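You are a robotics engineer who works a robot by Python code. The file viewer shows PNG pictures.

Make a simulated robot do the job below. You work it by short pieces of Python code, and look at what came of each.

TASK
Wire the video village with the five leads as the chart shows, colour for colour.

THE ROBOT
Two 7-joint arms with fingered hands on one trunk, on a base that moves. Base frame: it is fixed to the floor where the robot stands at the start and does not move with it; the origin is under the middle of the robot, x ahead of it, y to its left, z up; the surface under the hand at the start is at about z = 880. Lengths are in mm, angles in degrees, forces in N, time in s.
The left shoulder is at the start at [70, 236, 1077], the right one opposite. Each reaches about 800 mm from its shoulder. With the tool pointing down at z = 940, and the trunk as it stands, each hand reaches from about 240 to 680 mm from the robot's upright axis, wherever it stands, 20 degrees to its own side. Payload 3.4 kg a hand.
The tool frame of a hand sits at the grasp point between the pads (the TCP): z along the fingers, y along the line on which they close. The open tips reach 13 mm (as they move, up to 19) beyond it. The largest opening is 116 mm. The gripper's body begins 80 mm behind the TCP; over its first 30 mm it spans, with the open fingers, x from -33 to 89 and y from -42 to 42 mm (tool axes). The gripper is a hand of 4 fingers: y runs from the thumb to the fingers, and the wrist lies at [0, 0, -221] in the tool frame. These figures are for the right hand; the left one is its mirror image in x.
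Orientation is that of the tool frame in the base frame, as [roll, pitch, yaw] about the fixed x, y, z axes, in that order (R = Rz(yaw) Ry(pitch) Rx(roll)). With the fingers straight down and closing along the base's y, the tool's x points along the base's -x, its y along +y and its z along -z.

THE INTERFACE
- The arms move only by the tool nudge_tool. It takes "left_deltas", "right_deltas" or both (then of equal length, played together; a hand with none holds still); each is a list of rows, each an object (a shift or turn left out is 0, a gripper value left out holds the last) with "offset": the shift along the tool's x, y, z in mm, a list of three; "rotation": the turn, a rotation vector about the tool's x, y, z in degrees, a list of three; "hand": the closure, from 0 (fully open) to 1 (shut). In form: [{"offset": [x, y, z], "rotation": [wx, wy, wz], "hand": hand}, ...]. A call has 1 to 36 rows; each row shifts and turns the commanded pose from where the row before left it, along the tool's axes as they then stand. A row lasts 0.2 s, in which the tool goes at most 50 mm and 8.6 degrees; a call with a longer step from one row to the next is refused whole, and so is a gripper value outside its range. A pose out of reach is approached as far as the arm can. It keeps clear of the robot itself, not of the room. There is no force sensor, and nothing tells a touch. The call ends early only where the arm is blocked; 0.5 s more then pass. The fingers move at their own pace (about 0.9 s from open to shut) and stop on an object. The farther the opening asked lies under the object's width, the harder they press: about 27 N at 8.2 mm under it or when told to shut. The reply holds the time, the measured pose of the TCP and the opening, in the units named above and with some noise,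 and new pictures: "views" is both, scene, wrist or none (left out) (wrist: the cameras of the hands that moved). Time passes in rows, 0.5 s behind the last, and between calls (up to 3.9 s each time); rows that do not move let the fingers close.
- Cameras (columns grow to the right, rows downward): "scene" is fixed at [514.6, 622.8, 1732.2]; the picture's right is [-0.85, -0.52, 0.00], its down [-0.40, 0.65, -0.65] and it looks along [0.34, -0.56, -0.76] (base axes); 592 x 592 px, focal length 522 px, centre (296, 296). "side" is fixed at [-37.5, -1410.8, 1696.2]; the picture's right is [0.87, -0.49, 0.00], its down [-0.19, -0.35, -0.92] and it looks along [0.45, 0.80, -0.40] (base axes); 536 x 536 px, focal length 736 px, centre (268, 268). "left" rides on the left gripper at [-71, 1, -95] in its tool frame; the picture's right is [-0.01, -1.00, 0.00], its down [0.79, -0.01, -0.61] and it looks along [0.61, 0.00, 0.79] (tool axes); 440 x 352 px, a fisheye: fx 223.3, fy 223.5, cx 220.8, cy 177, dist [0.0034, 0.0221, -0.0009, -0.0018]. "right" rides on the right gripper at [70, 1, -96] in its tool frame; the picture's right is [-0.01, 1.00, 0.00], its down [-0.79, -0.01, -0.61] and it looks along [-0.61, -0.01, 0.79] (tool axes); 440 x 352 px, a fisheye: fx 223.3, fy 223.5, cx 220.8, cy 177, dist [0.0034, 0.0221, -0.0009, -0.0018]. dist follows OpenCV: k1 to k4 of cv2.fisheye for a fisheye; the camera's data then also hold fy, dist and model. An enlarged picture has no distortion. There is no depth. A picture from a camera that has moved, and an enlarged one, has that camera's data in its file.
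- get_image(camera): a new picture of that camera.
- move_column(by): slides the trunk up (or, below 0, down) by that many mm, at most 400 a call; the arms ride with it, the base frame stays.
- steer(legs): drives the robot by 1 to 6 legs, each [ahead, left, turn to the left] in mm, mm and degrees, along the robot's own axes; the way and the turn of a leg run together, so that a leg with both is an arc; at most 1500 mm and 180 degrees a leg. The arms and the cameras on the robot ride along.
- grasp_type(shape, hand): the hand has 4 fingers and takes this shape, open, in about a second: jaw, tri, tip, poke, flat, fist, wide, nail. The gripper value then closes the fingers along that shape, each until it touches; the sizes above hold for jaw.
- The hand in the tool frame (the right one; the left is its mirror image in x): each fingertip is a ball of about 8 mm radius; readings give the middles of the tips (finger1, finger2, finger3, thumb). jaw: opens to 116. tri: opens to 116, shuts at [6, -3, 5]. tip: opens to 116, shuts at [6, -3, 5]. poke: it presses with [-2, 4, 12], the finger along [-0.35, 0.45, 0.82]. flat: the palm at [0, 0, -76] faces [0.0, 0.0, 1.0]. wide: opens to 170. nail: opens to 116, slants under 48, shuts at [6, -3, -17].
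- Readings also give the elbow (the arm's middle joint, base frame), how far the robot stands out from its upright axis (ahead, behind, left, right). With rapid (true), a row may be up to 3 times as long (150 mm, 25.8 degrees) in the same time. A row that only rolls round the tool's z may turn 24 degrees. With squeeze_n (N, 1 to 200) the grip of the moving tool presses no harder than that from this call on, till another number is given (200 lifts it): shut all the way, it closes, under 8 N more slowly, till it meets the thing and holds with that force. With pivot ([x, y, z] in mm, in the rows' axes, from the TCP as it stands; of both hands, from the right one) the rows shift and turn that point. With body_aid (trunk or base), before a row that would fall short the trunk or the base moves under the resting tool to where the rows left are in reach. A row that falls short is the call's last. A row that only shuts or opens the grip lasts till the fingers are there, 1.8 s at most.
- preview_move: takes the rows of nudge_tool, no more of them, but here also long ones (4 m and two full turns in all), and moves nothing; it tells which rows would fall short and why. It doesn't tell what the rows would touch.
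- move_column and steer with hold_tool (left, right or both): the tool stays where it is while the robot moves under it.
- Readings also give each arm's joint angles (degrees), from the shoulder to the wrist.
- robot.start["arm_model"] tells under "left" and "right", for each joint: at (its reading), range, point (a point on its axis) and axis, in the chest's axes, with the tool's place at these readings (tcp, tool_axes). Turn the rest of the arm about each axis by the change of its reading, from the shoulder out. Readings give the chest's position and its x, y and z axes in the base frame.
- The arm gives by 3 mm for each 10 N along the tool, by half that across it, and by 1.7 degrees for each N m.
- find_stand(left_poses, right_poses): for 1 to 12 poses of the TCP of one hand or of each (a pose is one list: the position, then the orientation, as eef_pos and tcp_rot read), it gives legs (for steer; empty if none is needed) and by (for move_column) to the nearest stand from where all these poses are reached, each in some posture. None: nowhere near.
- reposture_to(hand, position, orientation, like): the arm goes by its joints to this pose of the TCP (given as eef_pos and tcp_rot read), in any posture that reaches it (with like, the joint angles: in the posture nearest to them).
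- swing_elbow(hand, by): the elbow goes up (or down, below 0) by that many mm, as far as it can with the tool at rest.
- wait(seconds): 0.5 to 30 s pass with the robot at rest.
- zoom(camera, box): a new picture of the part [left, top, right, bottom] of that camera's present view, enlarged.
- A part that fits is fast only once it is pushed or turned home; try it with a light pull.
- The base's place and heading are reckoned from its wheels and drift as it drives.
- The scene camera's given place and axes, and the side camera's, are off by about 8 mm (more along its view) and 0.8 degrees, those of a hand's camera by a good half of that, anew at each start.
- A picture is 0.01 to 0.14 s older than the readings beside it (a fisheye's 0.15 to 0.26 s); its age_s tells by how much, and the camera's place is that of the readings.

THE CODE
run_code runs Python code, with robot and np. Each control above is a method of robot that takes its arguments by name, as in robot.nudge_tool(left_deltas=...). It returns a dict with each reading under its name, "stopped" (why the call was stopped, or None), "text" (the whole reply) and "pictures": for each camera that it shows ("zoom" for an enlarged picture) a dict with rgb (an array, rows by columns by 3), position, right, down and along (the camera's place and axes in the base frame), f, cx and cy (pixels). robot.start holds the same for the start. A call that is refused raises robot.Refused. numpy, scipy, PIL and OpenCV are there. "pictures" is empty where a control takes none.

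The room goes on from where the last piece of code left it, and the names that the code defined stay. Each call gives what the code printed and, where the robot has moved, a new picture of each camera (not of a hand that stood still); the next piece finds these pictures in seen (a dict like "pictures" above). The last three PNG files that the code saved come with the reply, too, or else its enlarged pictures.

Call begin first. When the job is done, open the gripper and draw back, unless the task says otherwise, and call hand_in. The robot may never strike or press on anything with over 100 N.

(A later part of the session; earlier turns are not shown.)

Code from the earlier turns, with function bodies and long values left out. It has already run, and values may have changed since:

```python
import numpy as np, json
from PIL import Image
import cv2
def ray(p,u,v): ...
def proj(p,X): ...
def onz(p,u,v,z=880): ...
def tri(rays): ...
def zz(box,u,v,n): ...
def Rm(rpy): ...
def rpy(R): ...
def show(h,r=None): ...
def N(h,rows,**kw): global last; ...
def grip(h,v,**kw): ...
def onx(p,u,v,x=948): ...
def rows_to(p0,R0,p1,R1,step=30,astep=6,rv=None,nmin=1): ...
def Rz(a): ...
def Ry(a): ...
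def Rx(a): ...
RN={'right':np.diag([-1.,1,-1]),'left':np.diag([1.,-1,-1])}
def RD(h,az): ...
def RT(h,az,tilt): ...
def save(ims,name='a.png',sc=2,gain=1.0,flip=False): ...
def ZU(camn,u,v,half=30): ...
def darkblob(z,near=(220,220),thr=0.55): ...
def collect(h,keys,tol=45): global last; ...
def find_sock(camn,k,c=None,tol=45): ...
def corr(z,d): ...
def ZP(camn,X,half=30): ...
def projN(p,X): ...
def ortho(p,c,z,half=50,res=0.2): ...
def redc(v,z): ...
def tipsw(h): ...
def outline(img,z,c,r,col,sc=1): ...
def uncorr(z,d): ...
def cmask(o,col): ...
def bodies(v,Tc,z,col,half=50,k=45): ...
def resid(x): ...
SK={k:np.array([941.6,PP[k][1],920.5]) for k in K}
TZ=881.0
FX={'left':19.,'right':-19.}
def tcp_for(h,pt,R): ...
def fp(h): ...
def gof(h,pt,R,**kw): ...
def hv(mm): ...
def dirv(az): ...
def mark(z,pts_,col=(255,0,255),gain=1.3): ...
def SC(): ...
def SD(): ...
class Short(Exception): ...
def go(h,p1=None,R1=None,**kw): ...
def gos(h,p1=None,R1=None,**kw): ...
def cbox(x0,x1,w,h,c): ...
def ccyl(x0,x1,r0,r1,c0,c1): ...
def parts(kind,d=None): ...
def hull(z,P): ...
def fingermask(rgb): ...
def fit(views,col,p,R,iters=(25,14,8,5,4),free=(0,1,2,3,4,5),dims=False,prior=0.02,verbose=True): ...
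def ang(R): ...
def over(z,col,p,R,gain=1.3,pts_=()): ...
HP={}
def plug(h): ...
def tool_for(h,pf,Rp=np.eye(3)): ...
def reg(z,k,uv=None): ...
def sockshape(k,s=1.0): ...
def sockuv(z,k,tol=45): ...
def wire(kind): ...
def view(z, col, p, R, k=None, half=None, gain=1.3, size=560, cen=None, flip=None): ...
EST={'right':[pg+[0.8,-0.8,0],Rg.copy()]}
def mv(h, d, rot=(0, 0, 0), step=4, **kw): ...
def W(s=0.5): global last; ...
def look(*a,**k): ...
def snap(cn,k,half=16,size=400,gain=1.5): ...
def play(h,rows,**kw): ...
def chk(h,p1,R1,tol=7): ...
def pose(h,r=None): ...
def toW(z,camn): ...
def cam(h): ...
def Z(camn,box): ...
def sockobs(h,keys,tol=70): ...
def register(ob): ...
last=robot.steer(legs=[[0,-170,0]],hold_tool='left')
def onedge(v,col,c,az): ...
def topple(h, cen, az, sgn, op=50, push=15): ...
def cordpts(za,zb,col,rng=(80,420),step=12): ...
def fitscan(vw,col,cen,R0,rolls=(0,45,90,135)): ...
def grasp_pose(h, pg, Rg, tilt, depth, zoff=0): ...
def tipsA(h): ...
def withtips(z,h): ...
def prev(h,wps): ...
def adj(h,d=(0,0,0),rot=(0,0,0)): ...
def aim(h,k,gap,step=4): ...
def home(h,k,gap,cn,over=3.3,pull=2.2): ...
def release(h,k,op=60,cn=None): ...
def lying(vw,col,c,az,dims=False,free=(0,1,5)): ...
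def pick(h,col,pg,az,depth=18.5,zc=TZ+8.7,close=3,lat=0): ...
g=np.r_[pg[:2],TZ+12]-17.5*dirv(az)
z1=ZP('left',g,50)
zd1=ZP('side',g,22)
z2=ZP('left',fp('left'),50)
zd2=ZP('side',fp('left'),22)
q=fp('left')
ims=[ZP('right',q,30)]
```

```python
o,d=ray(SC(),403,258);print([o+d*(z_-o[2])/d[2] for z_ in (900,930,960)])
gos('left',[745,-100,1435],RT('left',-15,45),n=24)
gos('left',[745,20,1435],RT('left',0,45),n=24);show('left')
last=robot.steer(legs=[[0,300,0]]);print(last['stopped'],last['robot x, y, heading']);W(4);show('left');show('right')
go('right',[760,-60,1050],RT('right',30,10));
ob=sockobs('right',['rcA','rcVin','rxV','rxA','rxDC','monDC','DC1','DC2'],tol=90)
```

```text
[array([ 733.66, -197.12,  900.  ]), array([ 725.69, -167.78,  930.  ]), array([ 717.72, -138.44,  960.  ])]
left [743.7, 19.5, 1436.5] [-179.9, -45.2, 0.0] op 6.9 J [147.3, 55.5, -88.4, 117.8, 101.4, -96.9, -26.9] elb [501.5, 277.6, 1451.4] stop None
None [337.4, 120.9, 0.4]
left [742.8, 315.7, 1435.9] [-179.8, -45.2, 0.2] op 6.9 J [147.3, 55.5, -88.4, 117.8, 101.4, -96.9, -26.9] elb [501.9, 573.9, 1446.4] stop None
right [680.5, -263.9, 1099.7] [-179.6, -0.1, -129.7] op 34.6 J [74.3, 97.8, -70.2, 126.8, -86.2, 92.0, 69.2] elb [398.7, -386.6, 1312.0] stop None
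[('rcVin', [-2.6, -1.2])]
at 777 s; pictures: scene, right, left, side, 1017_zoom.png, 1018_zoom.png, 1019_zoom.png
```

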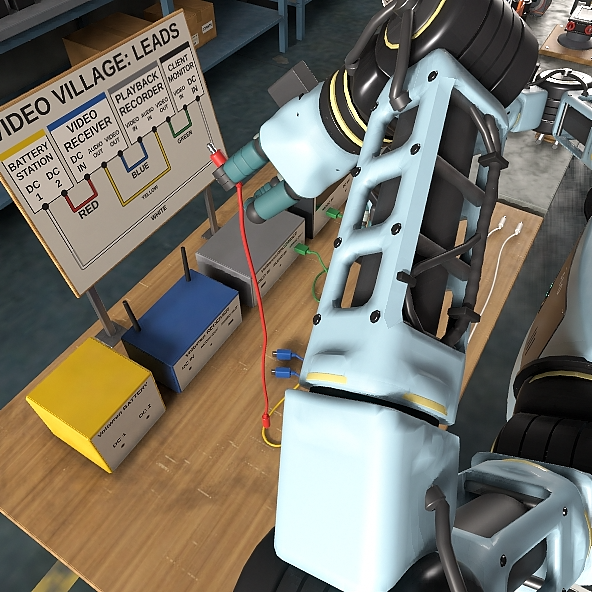

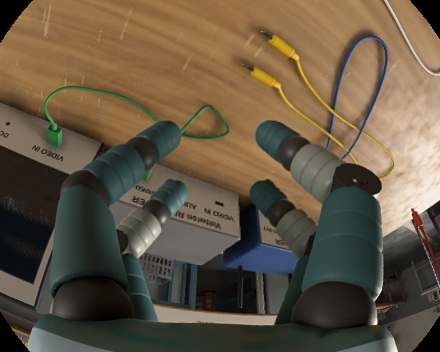

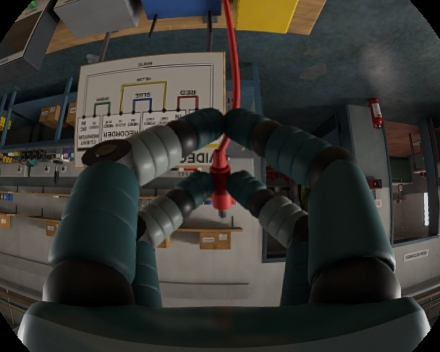

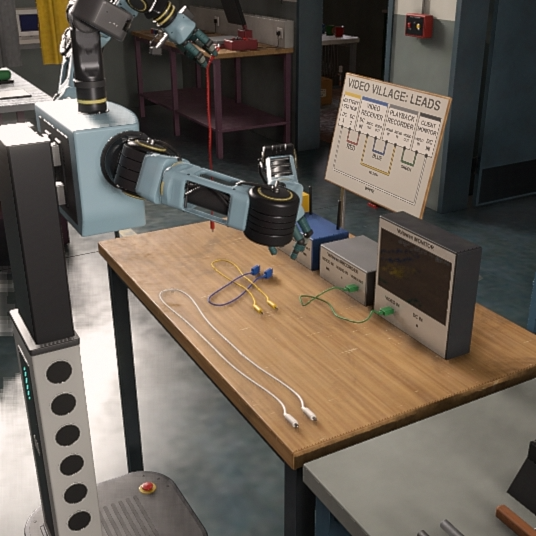

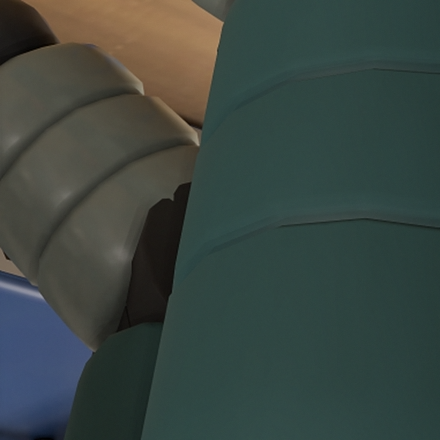

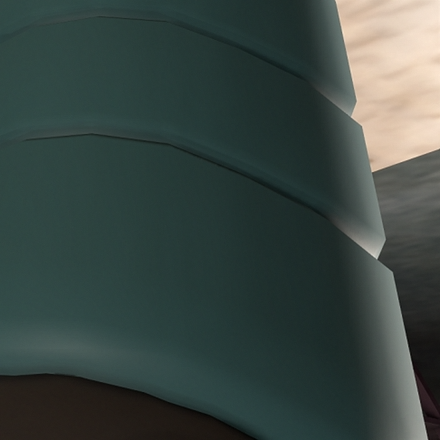

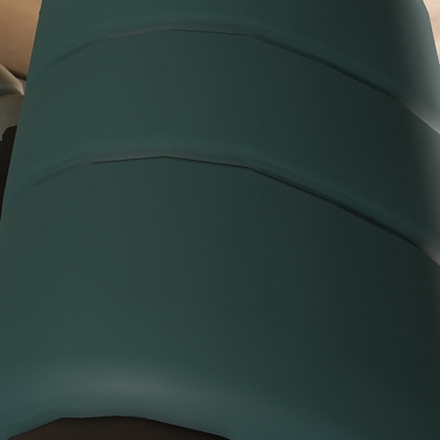

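```python
grip('right',0.0,squeeze_n=200)
ob=[]
for P,az,t in [([800,-280,1020],10,10),([830,-20,1000],20,10),([830,120,1000],45,10)]:
    go('right',P,RT('right',az,t)); ob+=sockobs('right',['rcA','rcVin','rxV','rxA','rxDC','monDC','DC1','DC2'],tol=70)
register(ob)
go('right',[760,-60,1060],RT('right',30,0))
gos('left',[850,350,1420],RT('left',0,45),n=24);W(3)
z=ZP('scene',[835,350,950],50);zd=ZP('side',[835,350,950],40)
save([z,zd],sc=0.8)
```

```text
[('monDC', [-3.8, -1.4])]
[('rcA', [-2.9, -0.3]), ('rcVin', [-3.0, -0.2]), ('DC2', [-5.9, 1.1])]
[('rxV', [-1.6, -1.4]), ('rxA', [-1.4, -1.2]), ('rxDC', [-1.4, -1.1]), ('DC1', [-1.4, -0.6]), ('DC2', [-1.5, -0.9])]
reg [-0.01  2.81  0.13] [ 0.9  0.3  0.2 -0.5  0.5 -0.6  2.2 -1.4 -0.8  0.1 -0.7  0.1 -0.6  0.1
 -0.9 -0.1 -0.7  0.1  0.2]
at 800 s; pictures: scene, right, left, side, a.png
```

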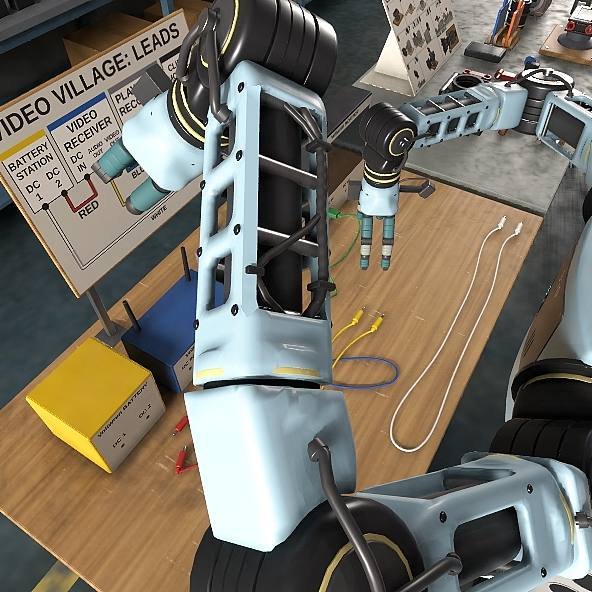

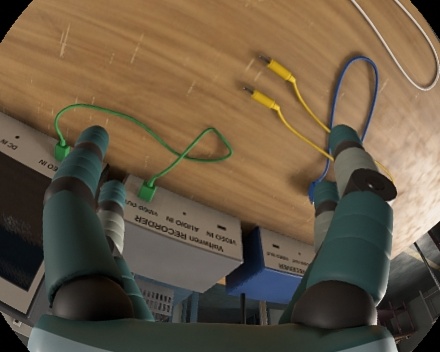

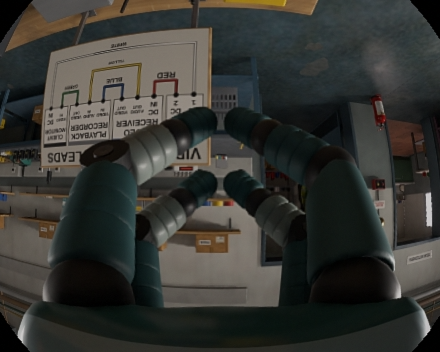

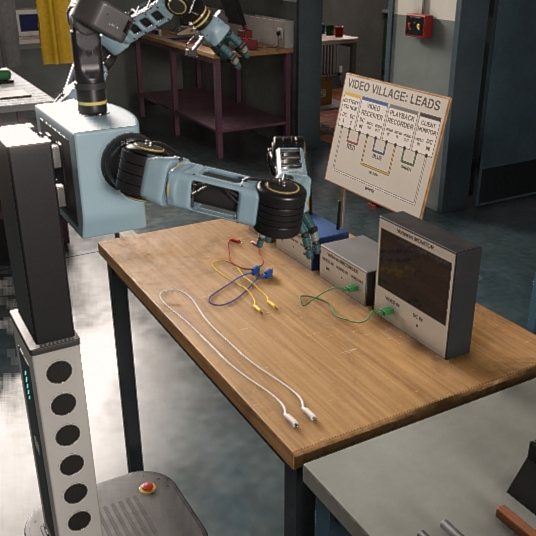

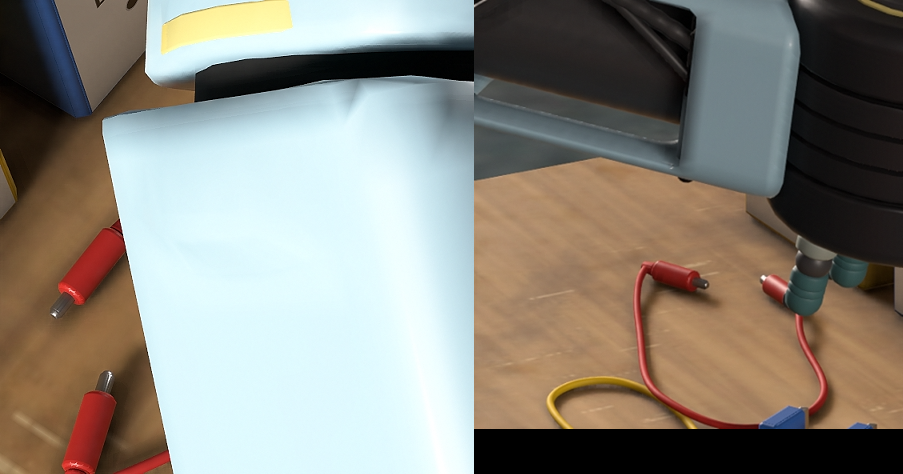

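```python
print(last['left_opening'],last['left_fingertips'])
go('left',[800,360,1200],RT('left',0,20));grip('left',0.0);go('left',[800,330,1020],RT('left',0,0));show('left');W(0.7)
c=cam('left')
save([c],sc=2.5,flip=True,gain=1.2)
```

```text
1.7 [[-18.8, 9.8, 4.1], [18.8, 9.4, 6.0], [18.7, -8.2, 5.1], [-18.4, -9.3, 4.4]]
left [800.9, 331.4, 1018.6] [-179.8, 0.0, -0.2] op 115.7 J [101.8, 48.4, -114.1, 104.8, 93.6, -73.3, -36.2] elb [603.5, 548.2, 1327.2] stop None
at 806 s; pictures: scene, left, side, a.png
```

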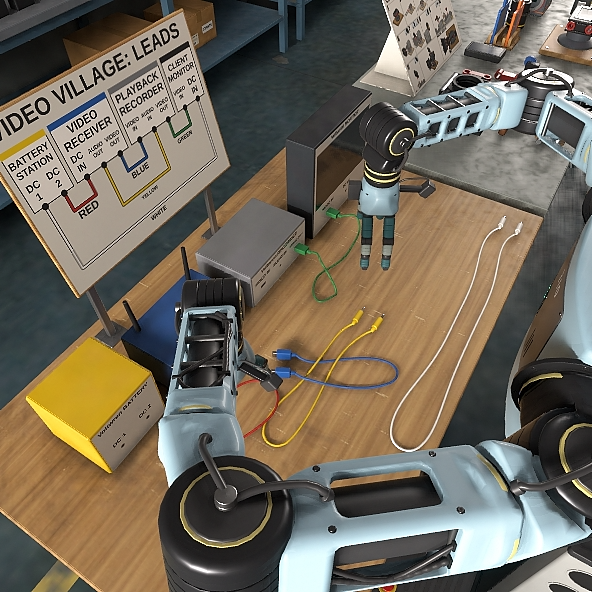

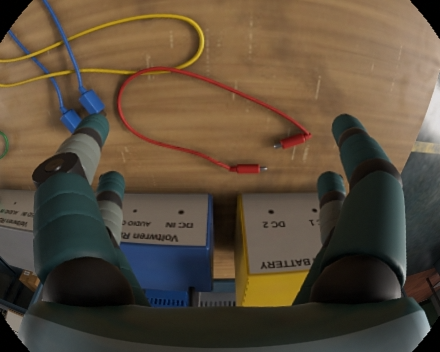

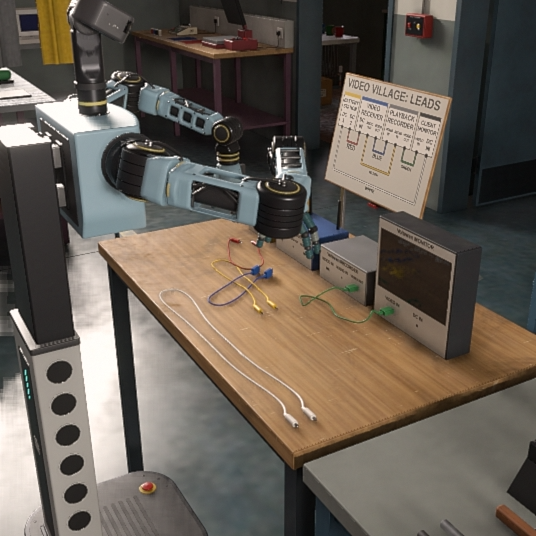

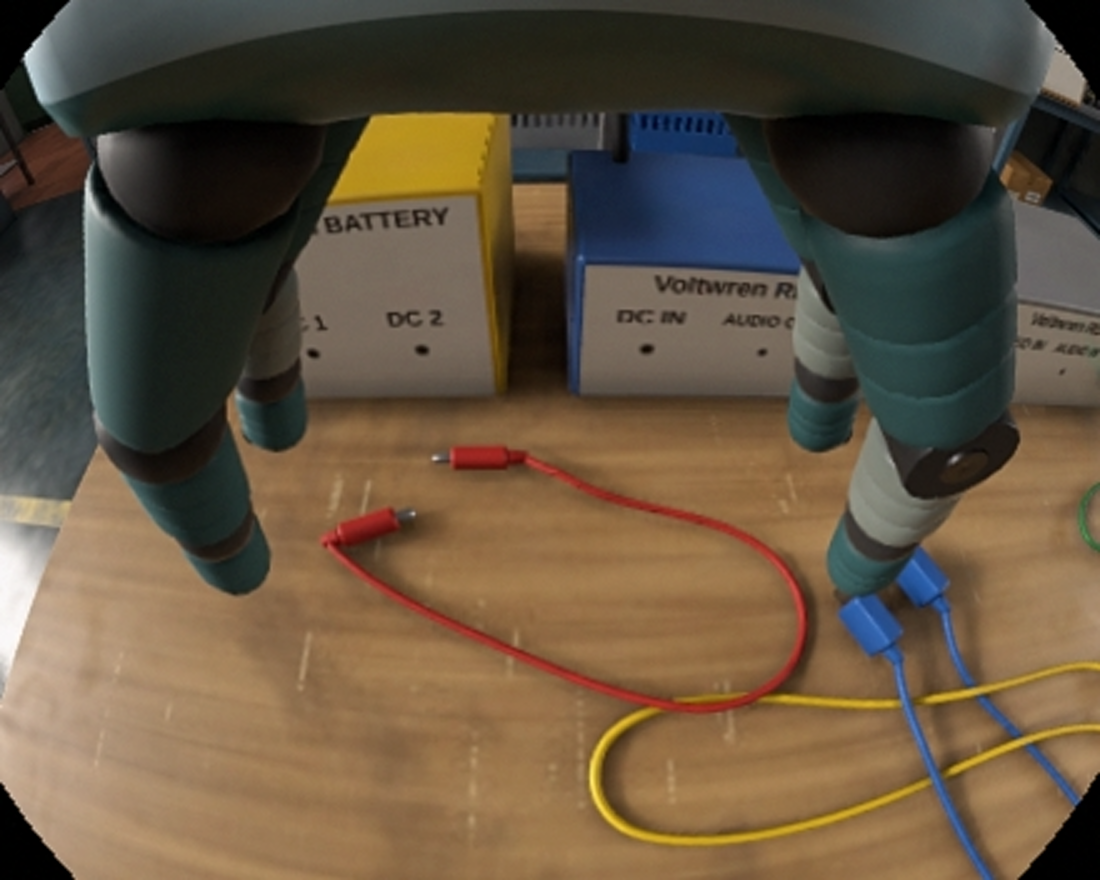

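```python
cB=onz(c,440-368/2.5,352-528/2.5,887);cA=onz(c,440-480/2.5,352-458/2.5,887);print(cA,cB)
tB=onz(c,440-415/2.5,352-515/2.5,887);azB=np.degrees(np.arctan2(*(tB-cB)[1::-1]));print(azB)
last=robot.grasp_type(shape='nail',hand='left')
grip('left',hv(22),squeeze_n=200);print(last['left_opening'],last['left_fingertips'])
def tz(h): return np.mean([t[2] for t in last[h+'_fingertips']])
def tcp_for(h,pt,R): return np.array(pt,float)-R@np.array([FX[h],0,4.5 if last[h+'_shape']=='jaw' else -17.8])
def fp(h):
    p,R=pose(h); return p+R@np.array([FX[h],0,4.5 if last[h+'_shape']=='jaw' else -17.8])
gof('left',cB-4*dirv(azB)+[0,0,55],RD('left',azB));W(0.7);show('left')
z=ZP('left',cB,40);pg,Rg=lying([z],'red',cB,azB)
save([view(z,'red',pg,Rg,half=30,cen=pg-13*Rg[:,0],size=440),ZP('side',cB+[0,0,40],30)],sc=1)
```

```text
[900.3  365.68 887.  ] [859.63 416.63 887.  ]
-70.87311596355201
21.7 [[-18.7, 18.1, -17.8], [19.2, 18.7, -17.8], [19.3, -19.0, -17.4], [-19.3, -19.1, -17.4]]
left [854.6, 436.2, 925.0] [-179.8, 0.0, -70.5] op 21.6 J [89.9, 48.8, -117.3, 80.9, 94.4, -62.8, -129.7] elb [600.8, 549.6, 1281.8] stop None
red front [862.64 403.1  887.  ] az -67.3 pitch(up) 0.0 roll 0.0 n [142] rms 0.11
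at 813 s; pictures: scene, left, side, a.png
```

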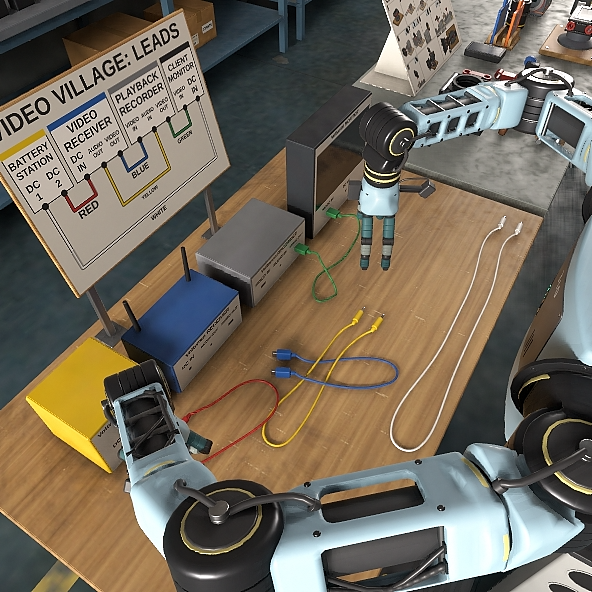

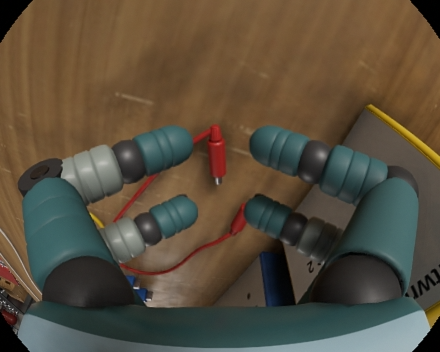

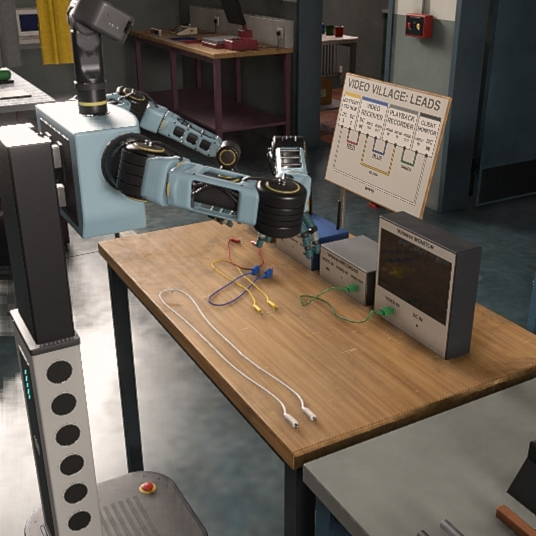

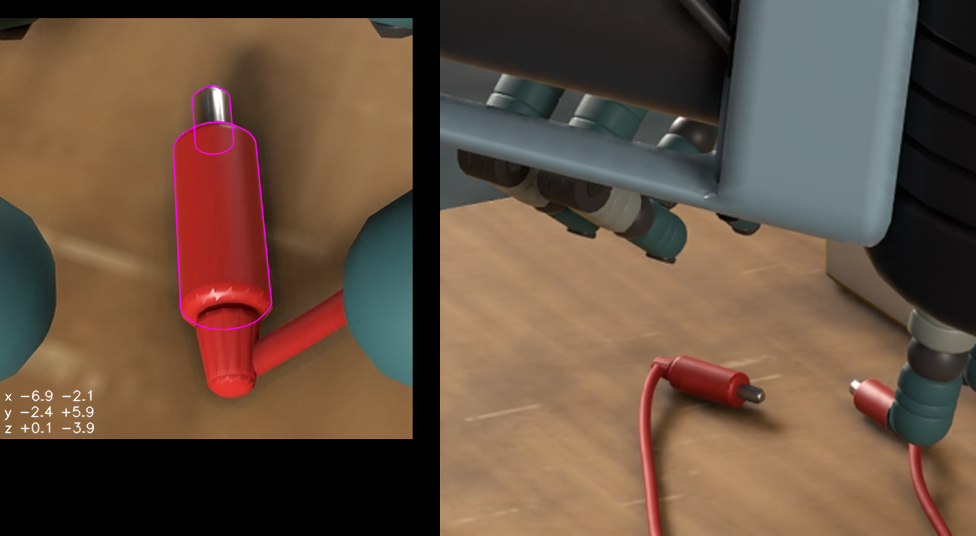

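```python
az=ang(Rg)[0];g=np.r_[pg[:2],TZ+15]-18*dirv(az)+1.0*dirv(az+90)
gof('left',g+[0,0,15],RD('left',az),step=8);gof('left',g,RD('left',az),step=5);print(fp('left'))
for i in range(5):
    N('left',[{'offset':[0,0,1.7]},{}]);print(fp('left'),[t[2] for t in last['left_fingertips']])
W(0.5);z0=ZP('left',g,50);zd=ZP('side',g,22)
save([z0['rgb'][::-1,::-1],zd],sc=1,gain=1.3)
```

```text
[856.89 419.75 897.57]
[856.29 419.85 894.87] [-16.6, -17.8, -17.2, -17.4]
[857.69 419.96 893.57] [-16.6, -17.8, -17.2, -17.4]
[857.29 419.95 890.37] [-16.6, -17.8, -17.2, -17.4]
[857.68 420.28 891.1 ] [-16.6, -17.8, -17.2, -17.4]
[856.68 420.08 890.8 ] [-16.6, -17.8, -17.2, -17.4]
at 819 s; pictures: scene, left, side, a.png
```

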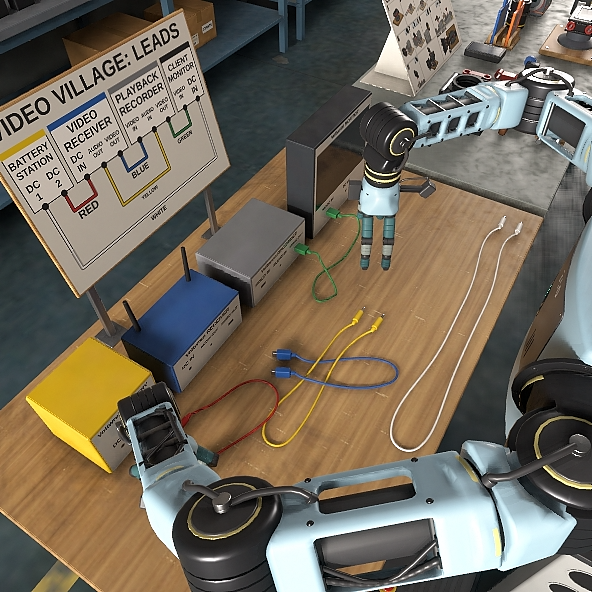

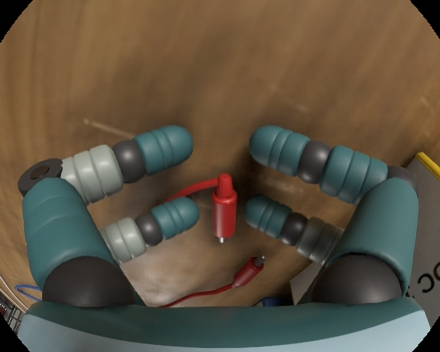

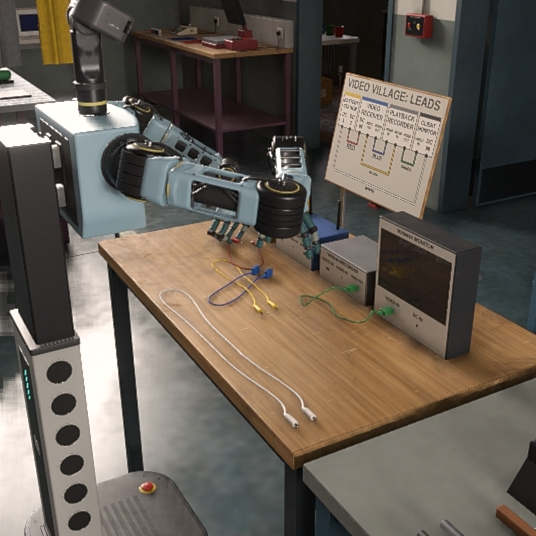

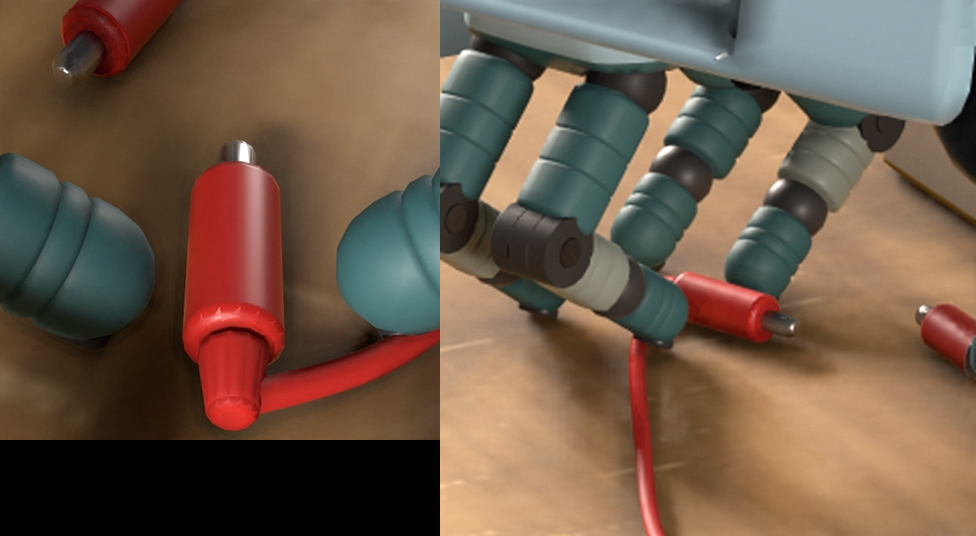

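```python
N('left',[{'offset':[0,0,-1.0]}])
grip('left',1.0,squeeze_n=5);W(1.0);print(last['left_opening'],last['left_fingertips'],fp('left'))
z1=ZP('left',g,50);zd1=ZP('side',g,22)
N('left',[{'offset':[0,0,-8]}]*3);W(1);z2=ZP('left',fp('left'),50);print(last['left_opening'],last['left_fingertips'])
zd2=ZP('side',fp('left'),22)
save([z1['rgb'][::-1,::-1],zd1,z2['rgb'][::-1,::-1],zd2],sc=0.9,gain=1.3)
```

```text
0.0 [[-18.8, 7.1, -17.1], [18.5, 11.7, -18.5], [19.6, -11.5, -17.6], [-18.6, -4.2, -17.1]] [856.61 421.1  890.4 ]
0.0 [[-18.8, 7.1, -17.1], [18.5, 11.7, -18.5], [19.6, -11.5, -17.6], [-18.6, -4.2, -17.1]]
at 824 s; pictures: scene, left, side, a.png
```

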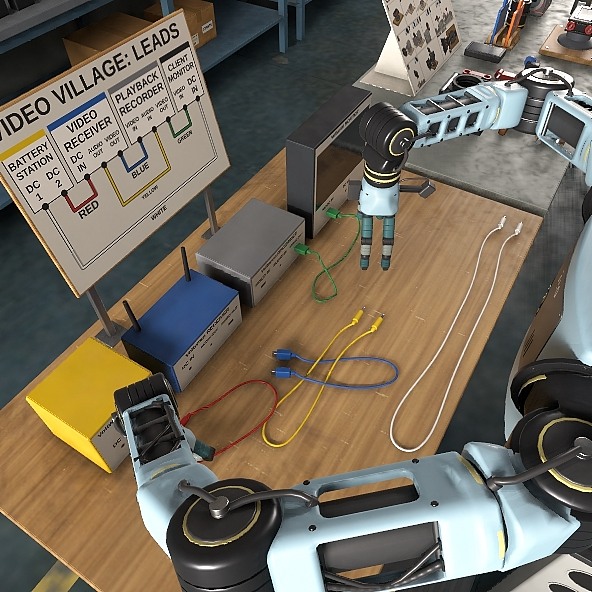

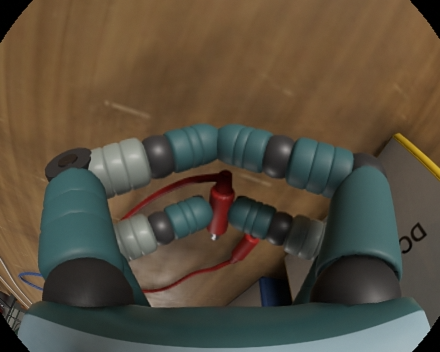

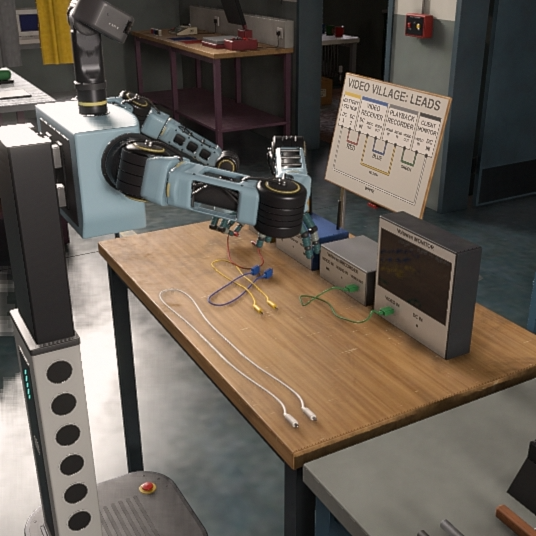

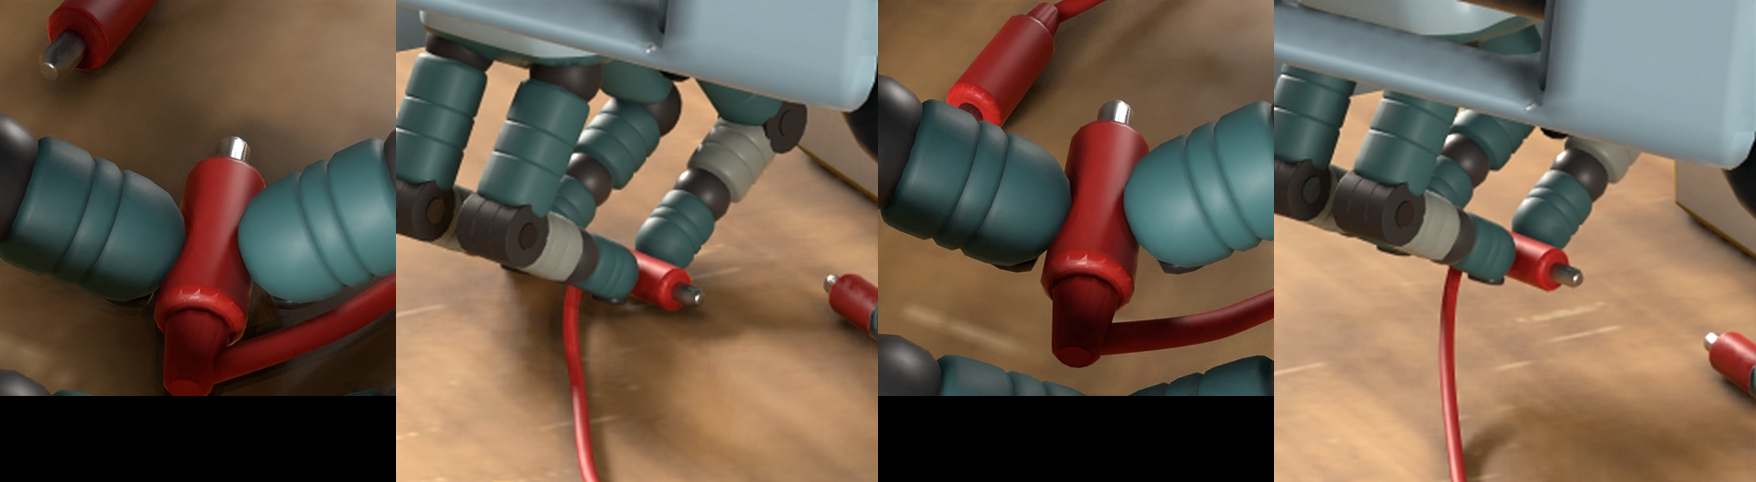

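```python
gof('left',[845,400,935],RD('left',-85),step=10)
go('right',[800,120,1020],RT('right',80,25));go('right',[835,270,965],RT('right',85,48),step=15);show('right');W(0.7)
q=fp('left');ims=[ZP('right',q,30)]
for sq in (12,25):
    N('left',[{'hand':1.0},{},{}],squeeze_n=sq);W(2);print(last['left_opening'],last['left_fingertips']);ims.append(ZP('right',q,30))
save(ims,sc=1.1,flip=True,gain=1.3)
```

```text
right [836.4, 267.8, 964.8] [179.8, 47.8, -95.1] op 116.0 J [55.1, 11.4, -73.6, 72.5, -96.4, 46.4, 49.9] elb [634.8, -140.1, 1145.3] stop None
0.0 [[-18.8, 7.1, -17.1], [18.5, 11.7, -18.5], [19.6, -11.5, -17.6], [-18.6, -4.2, -17.1]]
0.0 [[-18.8, 7.1, -17.1], [18.5, 11.7, -18.5], [19.6, -11.5, -17.6], [-18.6, -4.2, -17.1]]
at 837 s; pictures: scene, right, left, side, a.png
```

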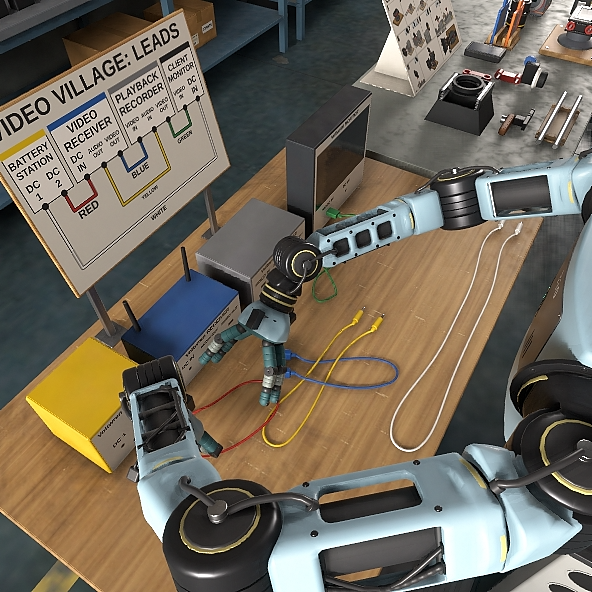

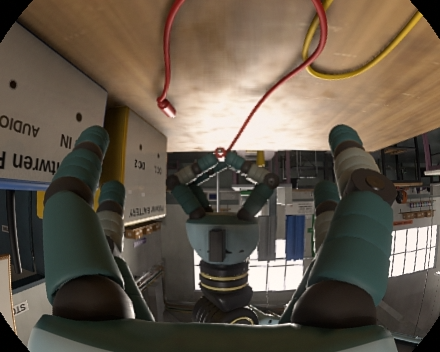

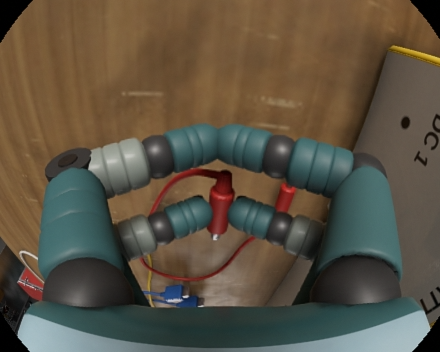

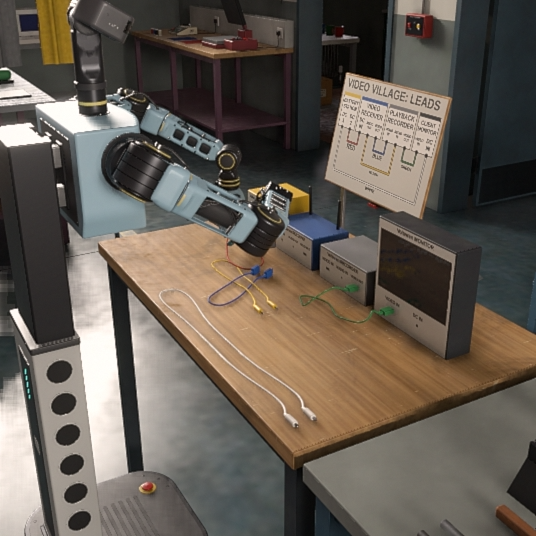

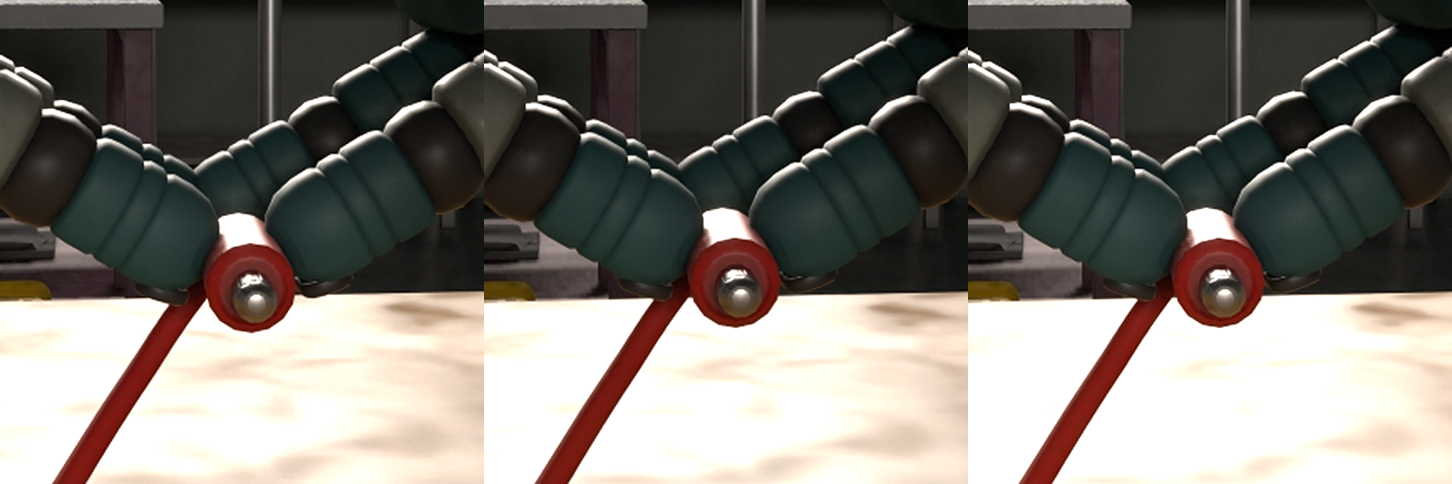

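```python
N('left',[{}],squeeze_n=15);W(0.5)
q=fp('left');vw=[ZP('left',q,45),ZP('right',q,30),ZP('side',q,22)]
R0=Rz(-93)@Ry(8);pg,Rg=fit(vw,'red',q+[0,0,-3]+18*R0[:,0],R0,iters=(30,20,12,8,5,4))
Image.fromarray(np.hstack([view(v,'red',pg,Rg,half=25,cen=pg-8*Rg[:,0],size=440) for v in vw])).save('a.png')
p,R=pose('left');print(R.T@(pg-p),R.T@Rg[:,0])
```

```text
red front [843.3  378.69 927.3 ] az -90.7 pitch(up) -2.3 roll 0.3 n [64  4] rms 0.24 
[38.73  3.96 -8.76] [0.99 0.1  0.04]
at 838 s; pictures: scene, side, a.png
```

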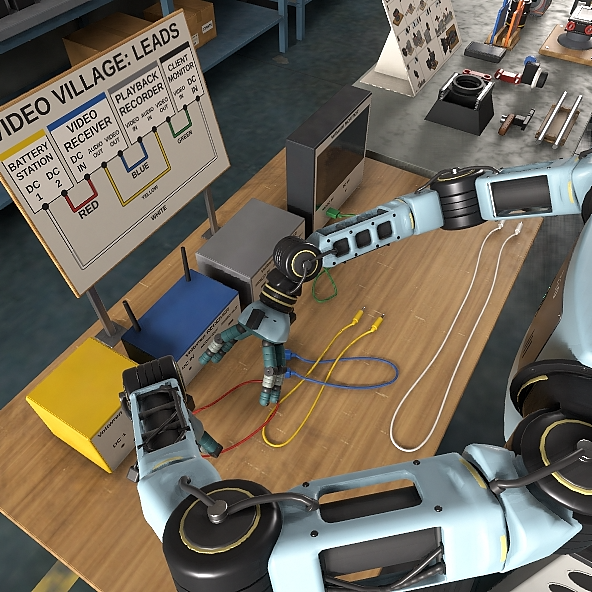

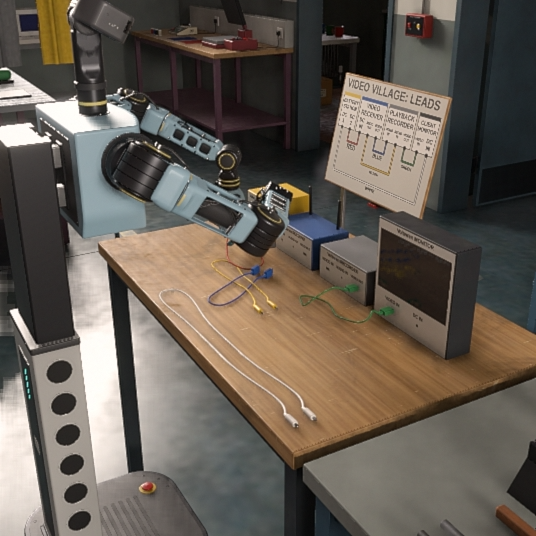

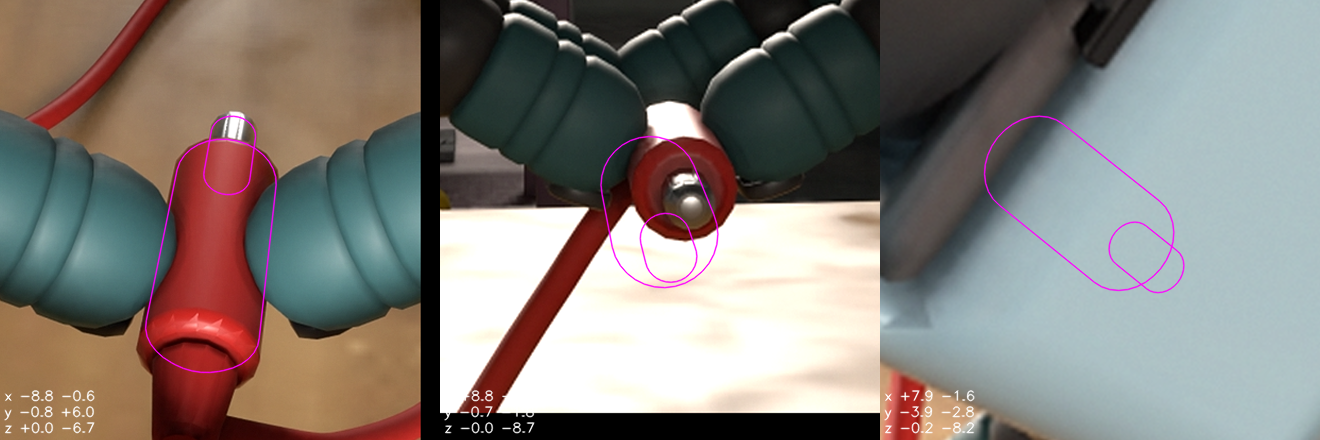

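```python
print('battery top edge',onx(c,440-420/2.5,352-199/2.5,941.6),'rx',onx(c,440-680/2.5,352-268/2.5,941.6))
p,R=pose('left');zb=ZP('right',p+R@[52,0,-115],45)
im=zb['rgb'].copy()
for zt in (-90,-100,-110,-120,-130,-140):
    for yt in(-8,8):
        u,v=proj(zb,p+R@[50,yt,zt]);cv2.drawMarker(im,(int(u),int(v)),(255,255,0),0,5);
    cv2.putText(im,str(zt),(int(u)+25,int(v)+4),0,0.4,(255,255,0))
save([im],sc=1.5,gain=1.5)
```

```text
battery top edge [ 941.6   382.49 1006.94] rx [941.6  273.68 972.18]
at 838 s; pictures: a.png
```

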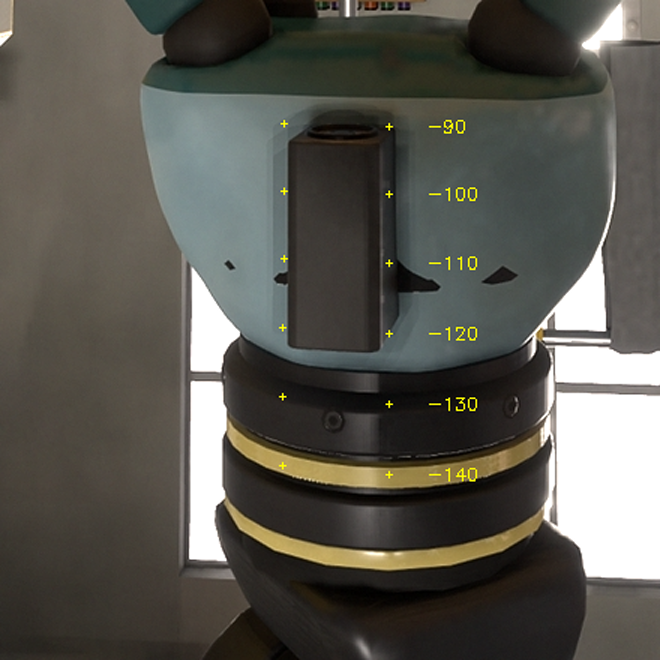

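```python
p,R=pose('left');Rg=Rz(-92.5)@Ry(0.5);pg=fp('left')+[0,0,-2.7]+18.5*Rg[:,0]
HP['left']=(R.T@(pg-p),R.T@Rg)
grip('right',hv(34));go('right',[835,200,1000],RT('right',80,55),step=15);go('right',[845,140,990],RT('right',78,70),step=15);show('right')
k='rxDC'
gos('left',*tool_for('left',[850,330,945],Rz(-30)),n=14)
gos('left',*tool_for('left',SK[k]+[-45,0,10]),n=10)
gos('left',*tool_for('left',SK[k]+[-28,0,0]),n=8);show('left')
EST['left']=list(plug('left'))
look('left','red',k,['left','scene','right'],half=30)
```

```text
right [846.2, 139.1, 990.9] [179.8, 69.8, -102.4] op 33.3 J [34.5, 34.0, -54.0, 87.6, -70.1, 39.7, 18.9] elb [559.0, -244.3, 1107.8] stop None
left [876.6, 278.4, 904.3] [179.6, -0.3, 7.9] op 0.0 J [84.0, 25.4, -113.5, 70.8, 93.4, -63.0, -36.6] elb [657.1, 455.3, 1259.5] stop None
left [-0.02  1.28  0.14]
no socket
scene None
right [-0.29  0.36  1.43]
est [-27.63   0.1   -1.02] [ 0.4 -0.1 -0.2]
at 854 s; pictures: scene, right, left, side, a.png
```

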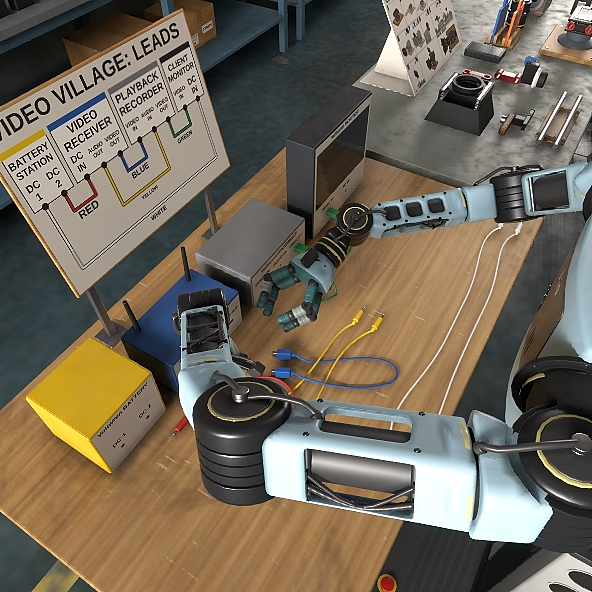

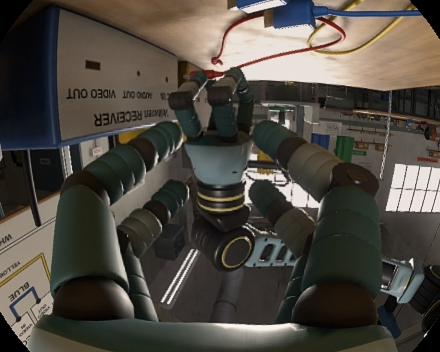

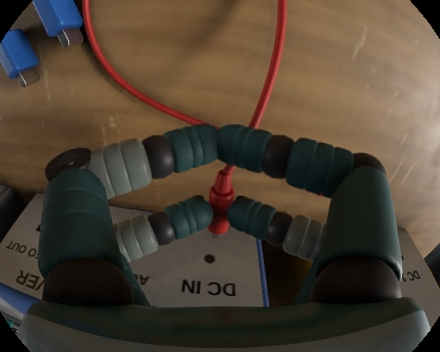

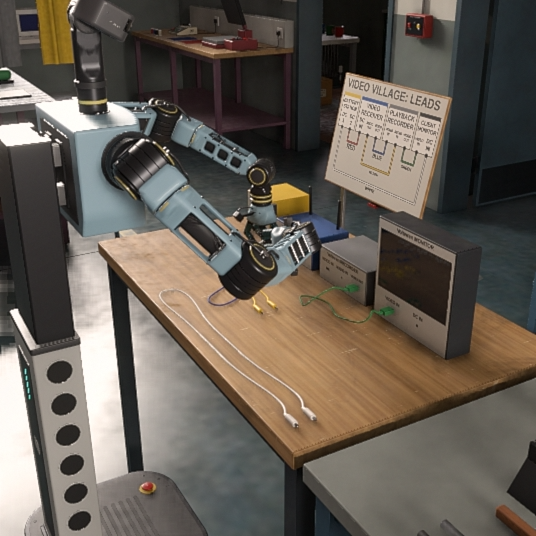

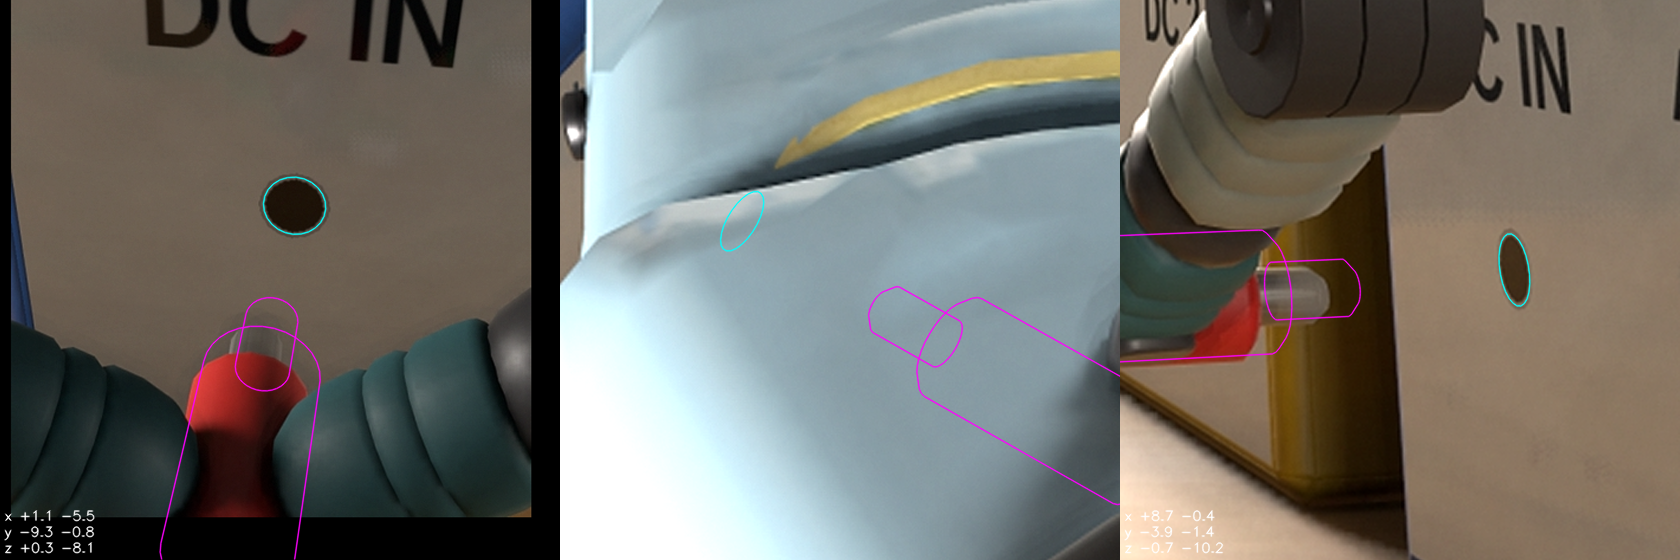

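```python
adj('left',[-3.2,0.8,-0.5])
mv('left',[8,0,1.2],[0,0,-5.5])
W(0.7);p,R=EST['left']
vw=[reg(ZP('left',p,50),k)[0],reg(ZP('right',p+[8,0,0],30),k)[0]]
p2,R2=fit(vw,'red',p,R,iters=(20,12,8,5,4));print(p2-SK[k])
Image.fromarray(np.hstack([view(v,'red',p2,R2,k,half=30,cen=p2+[-2,0,0],size=600) for v in vw])).save('a.png')
```

```text
moved left [8.1  2.51 1.3 ] asked [7.84 3.29 1.2 ] rot [179.7, -0.3, 2.5] op 0.0
red front [918.66 282.87 919.68] az -2.5 pitch(up) -0.2 roll -0.2 n [70 46] rms 0.13 
[-22.94   0.56  -0.82]
at 856 s; pictures: scene, left, side, a.png
```

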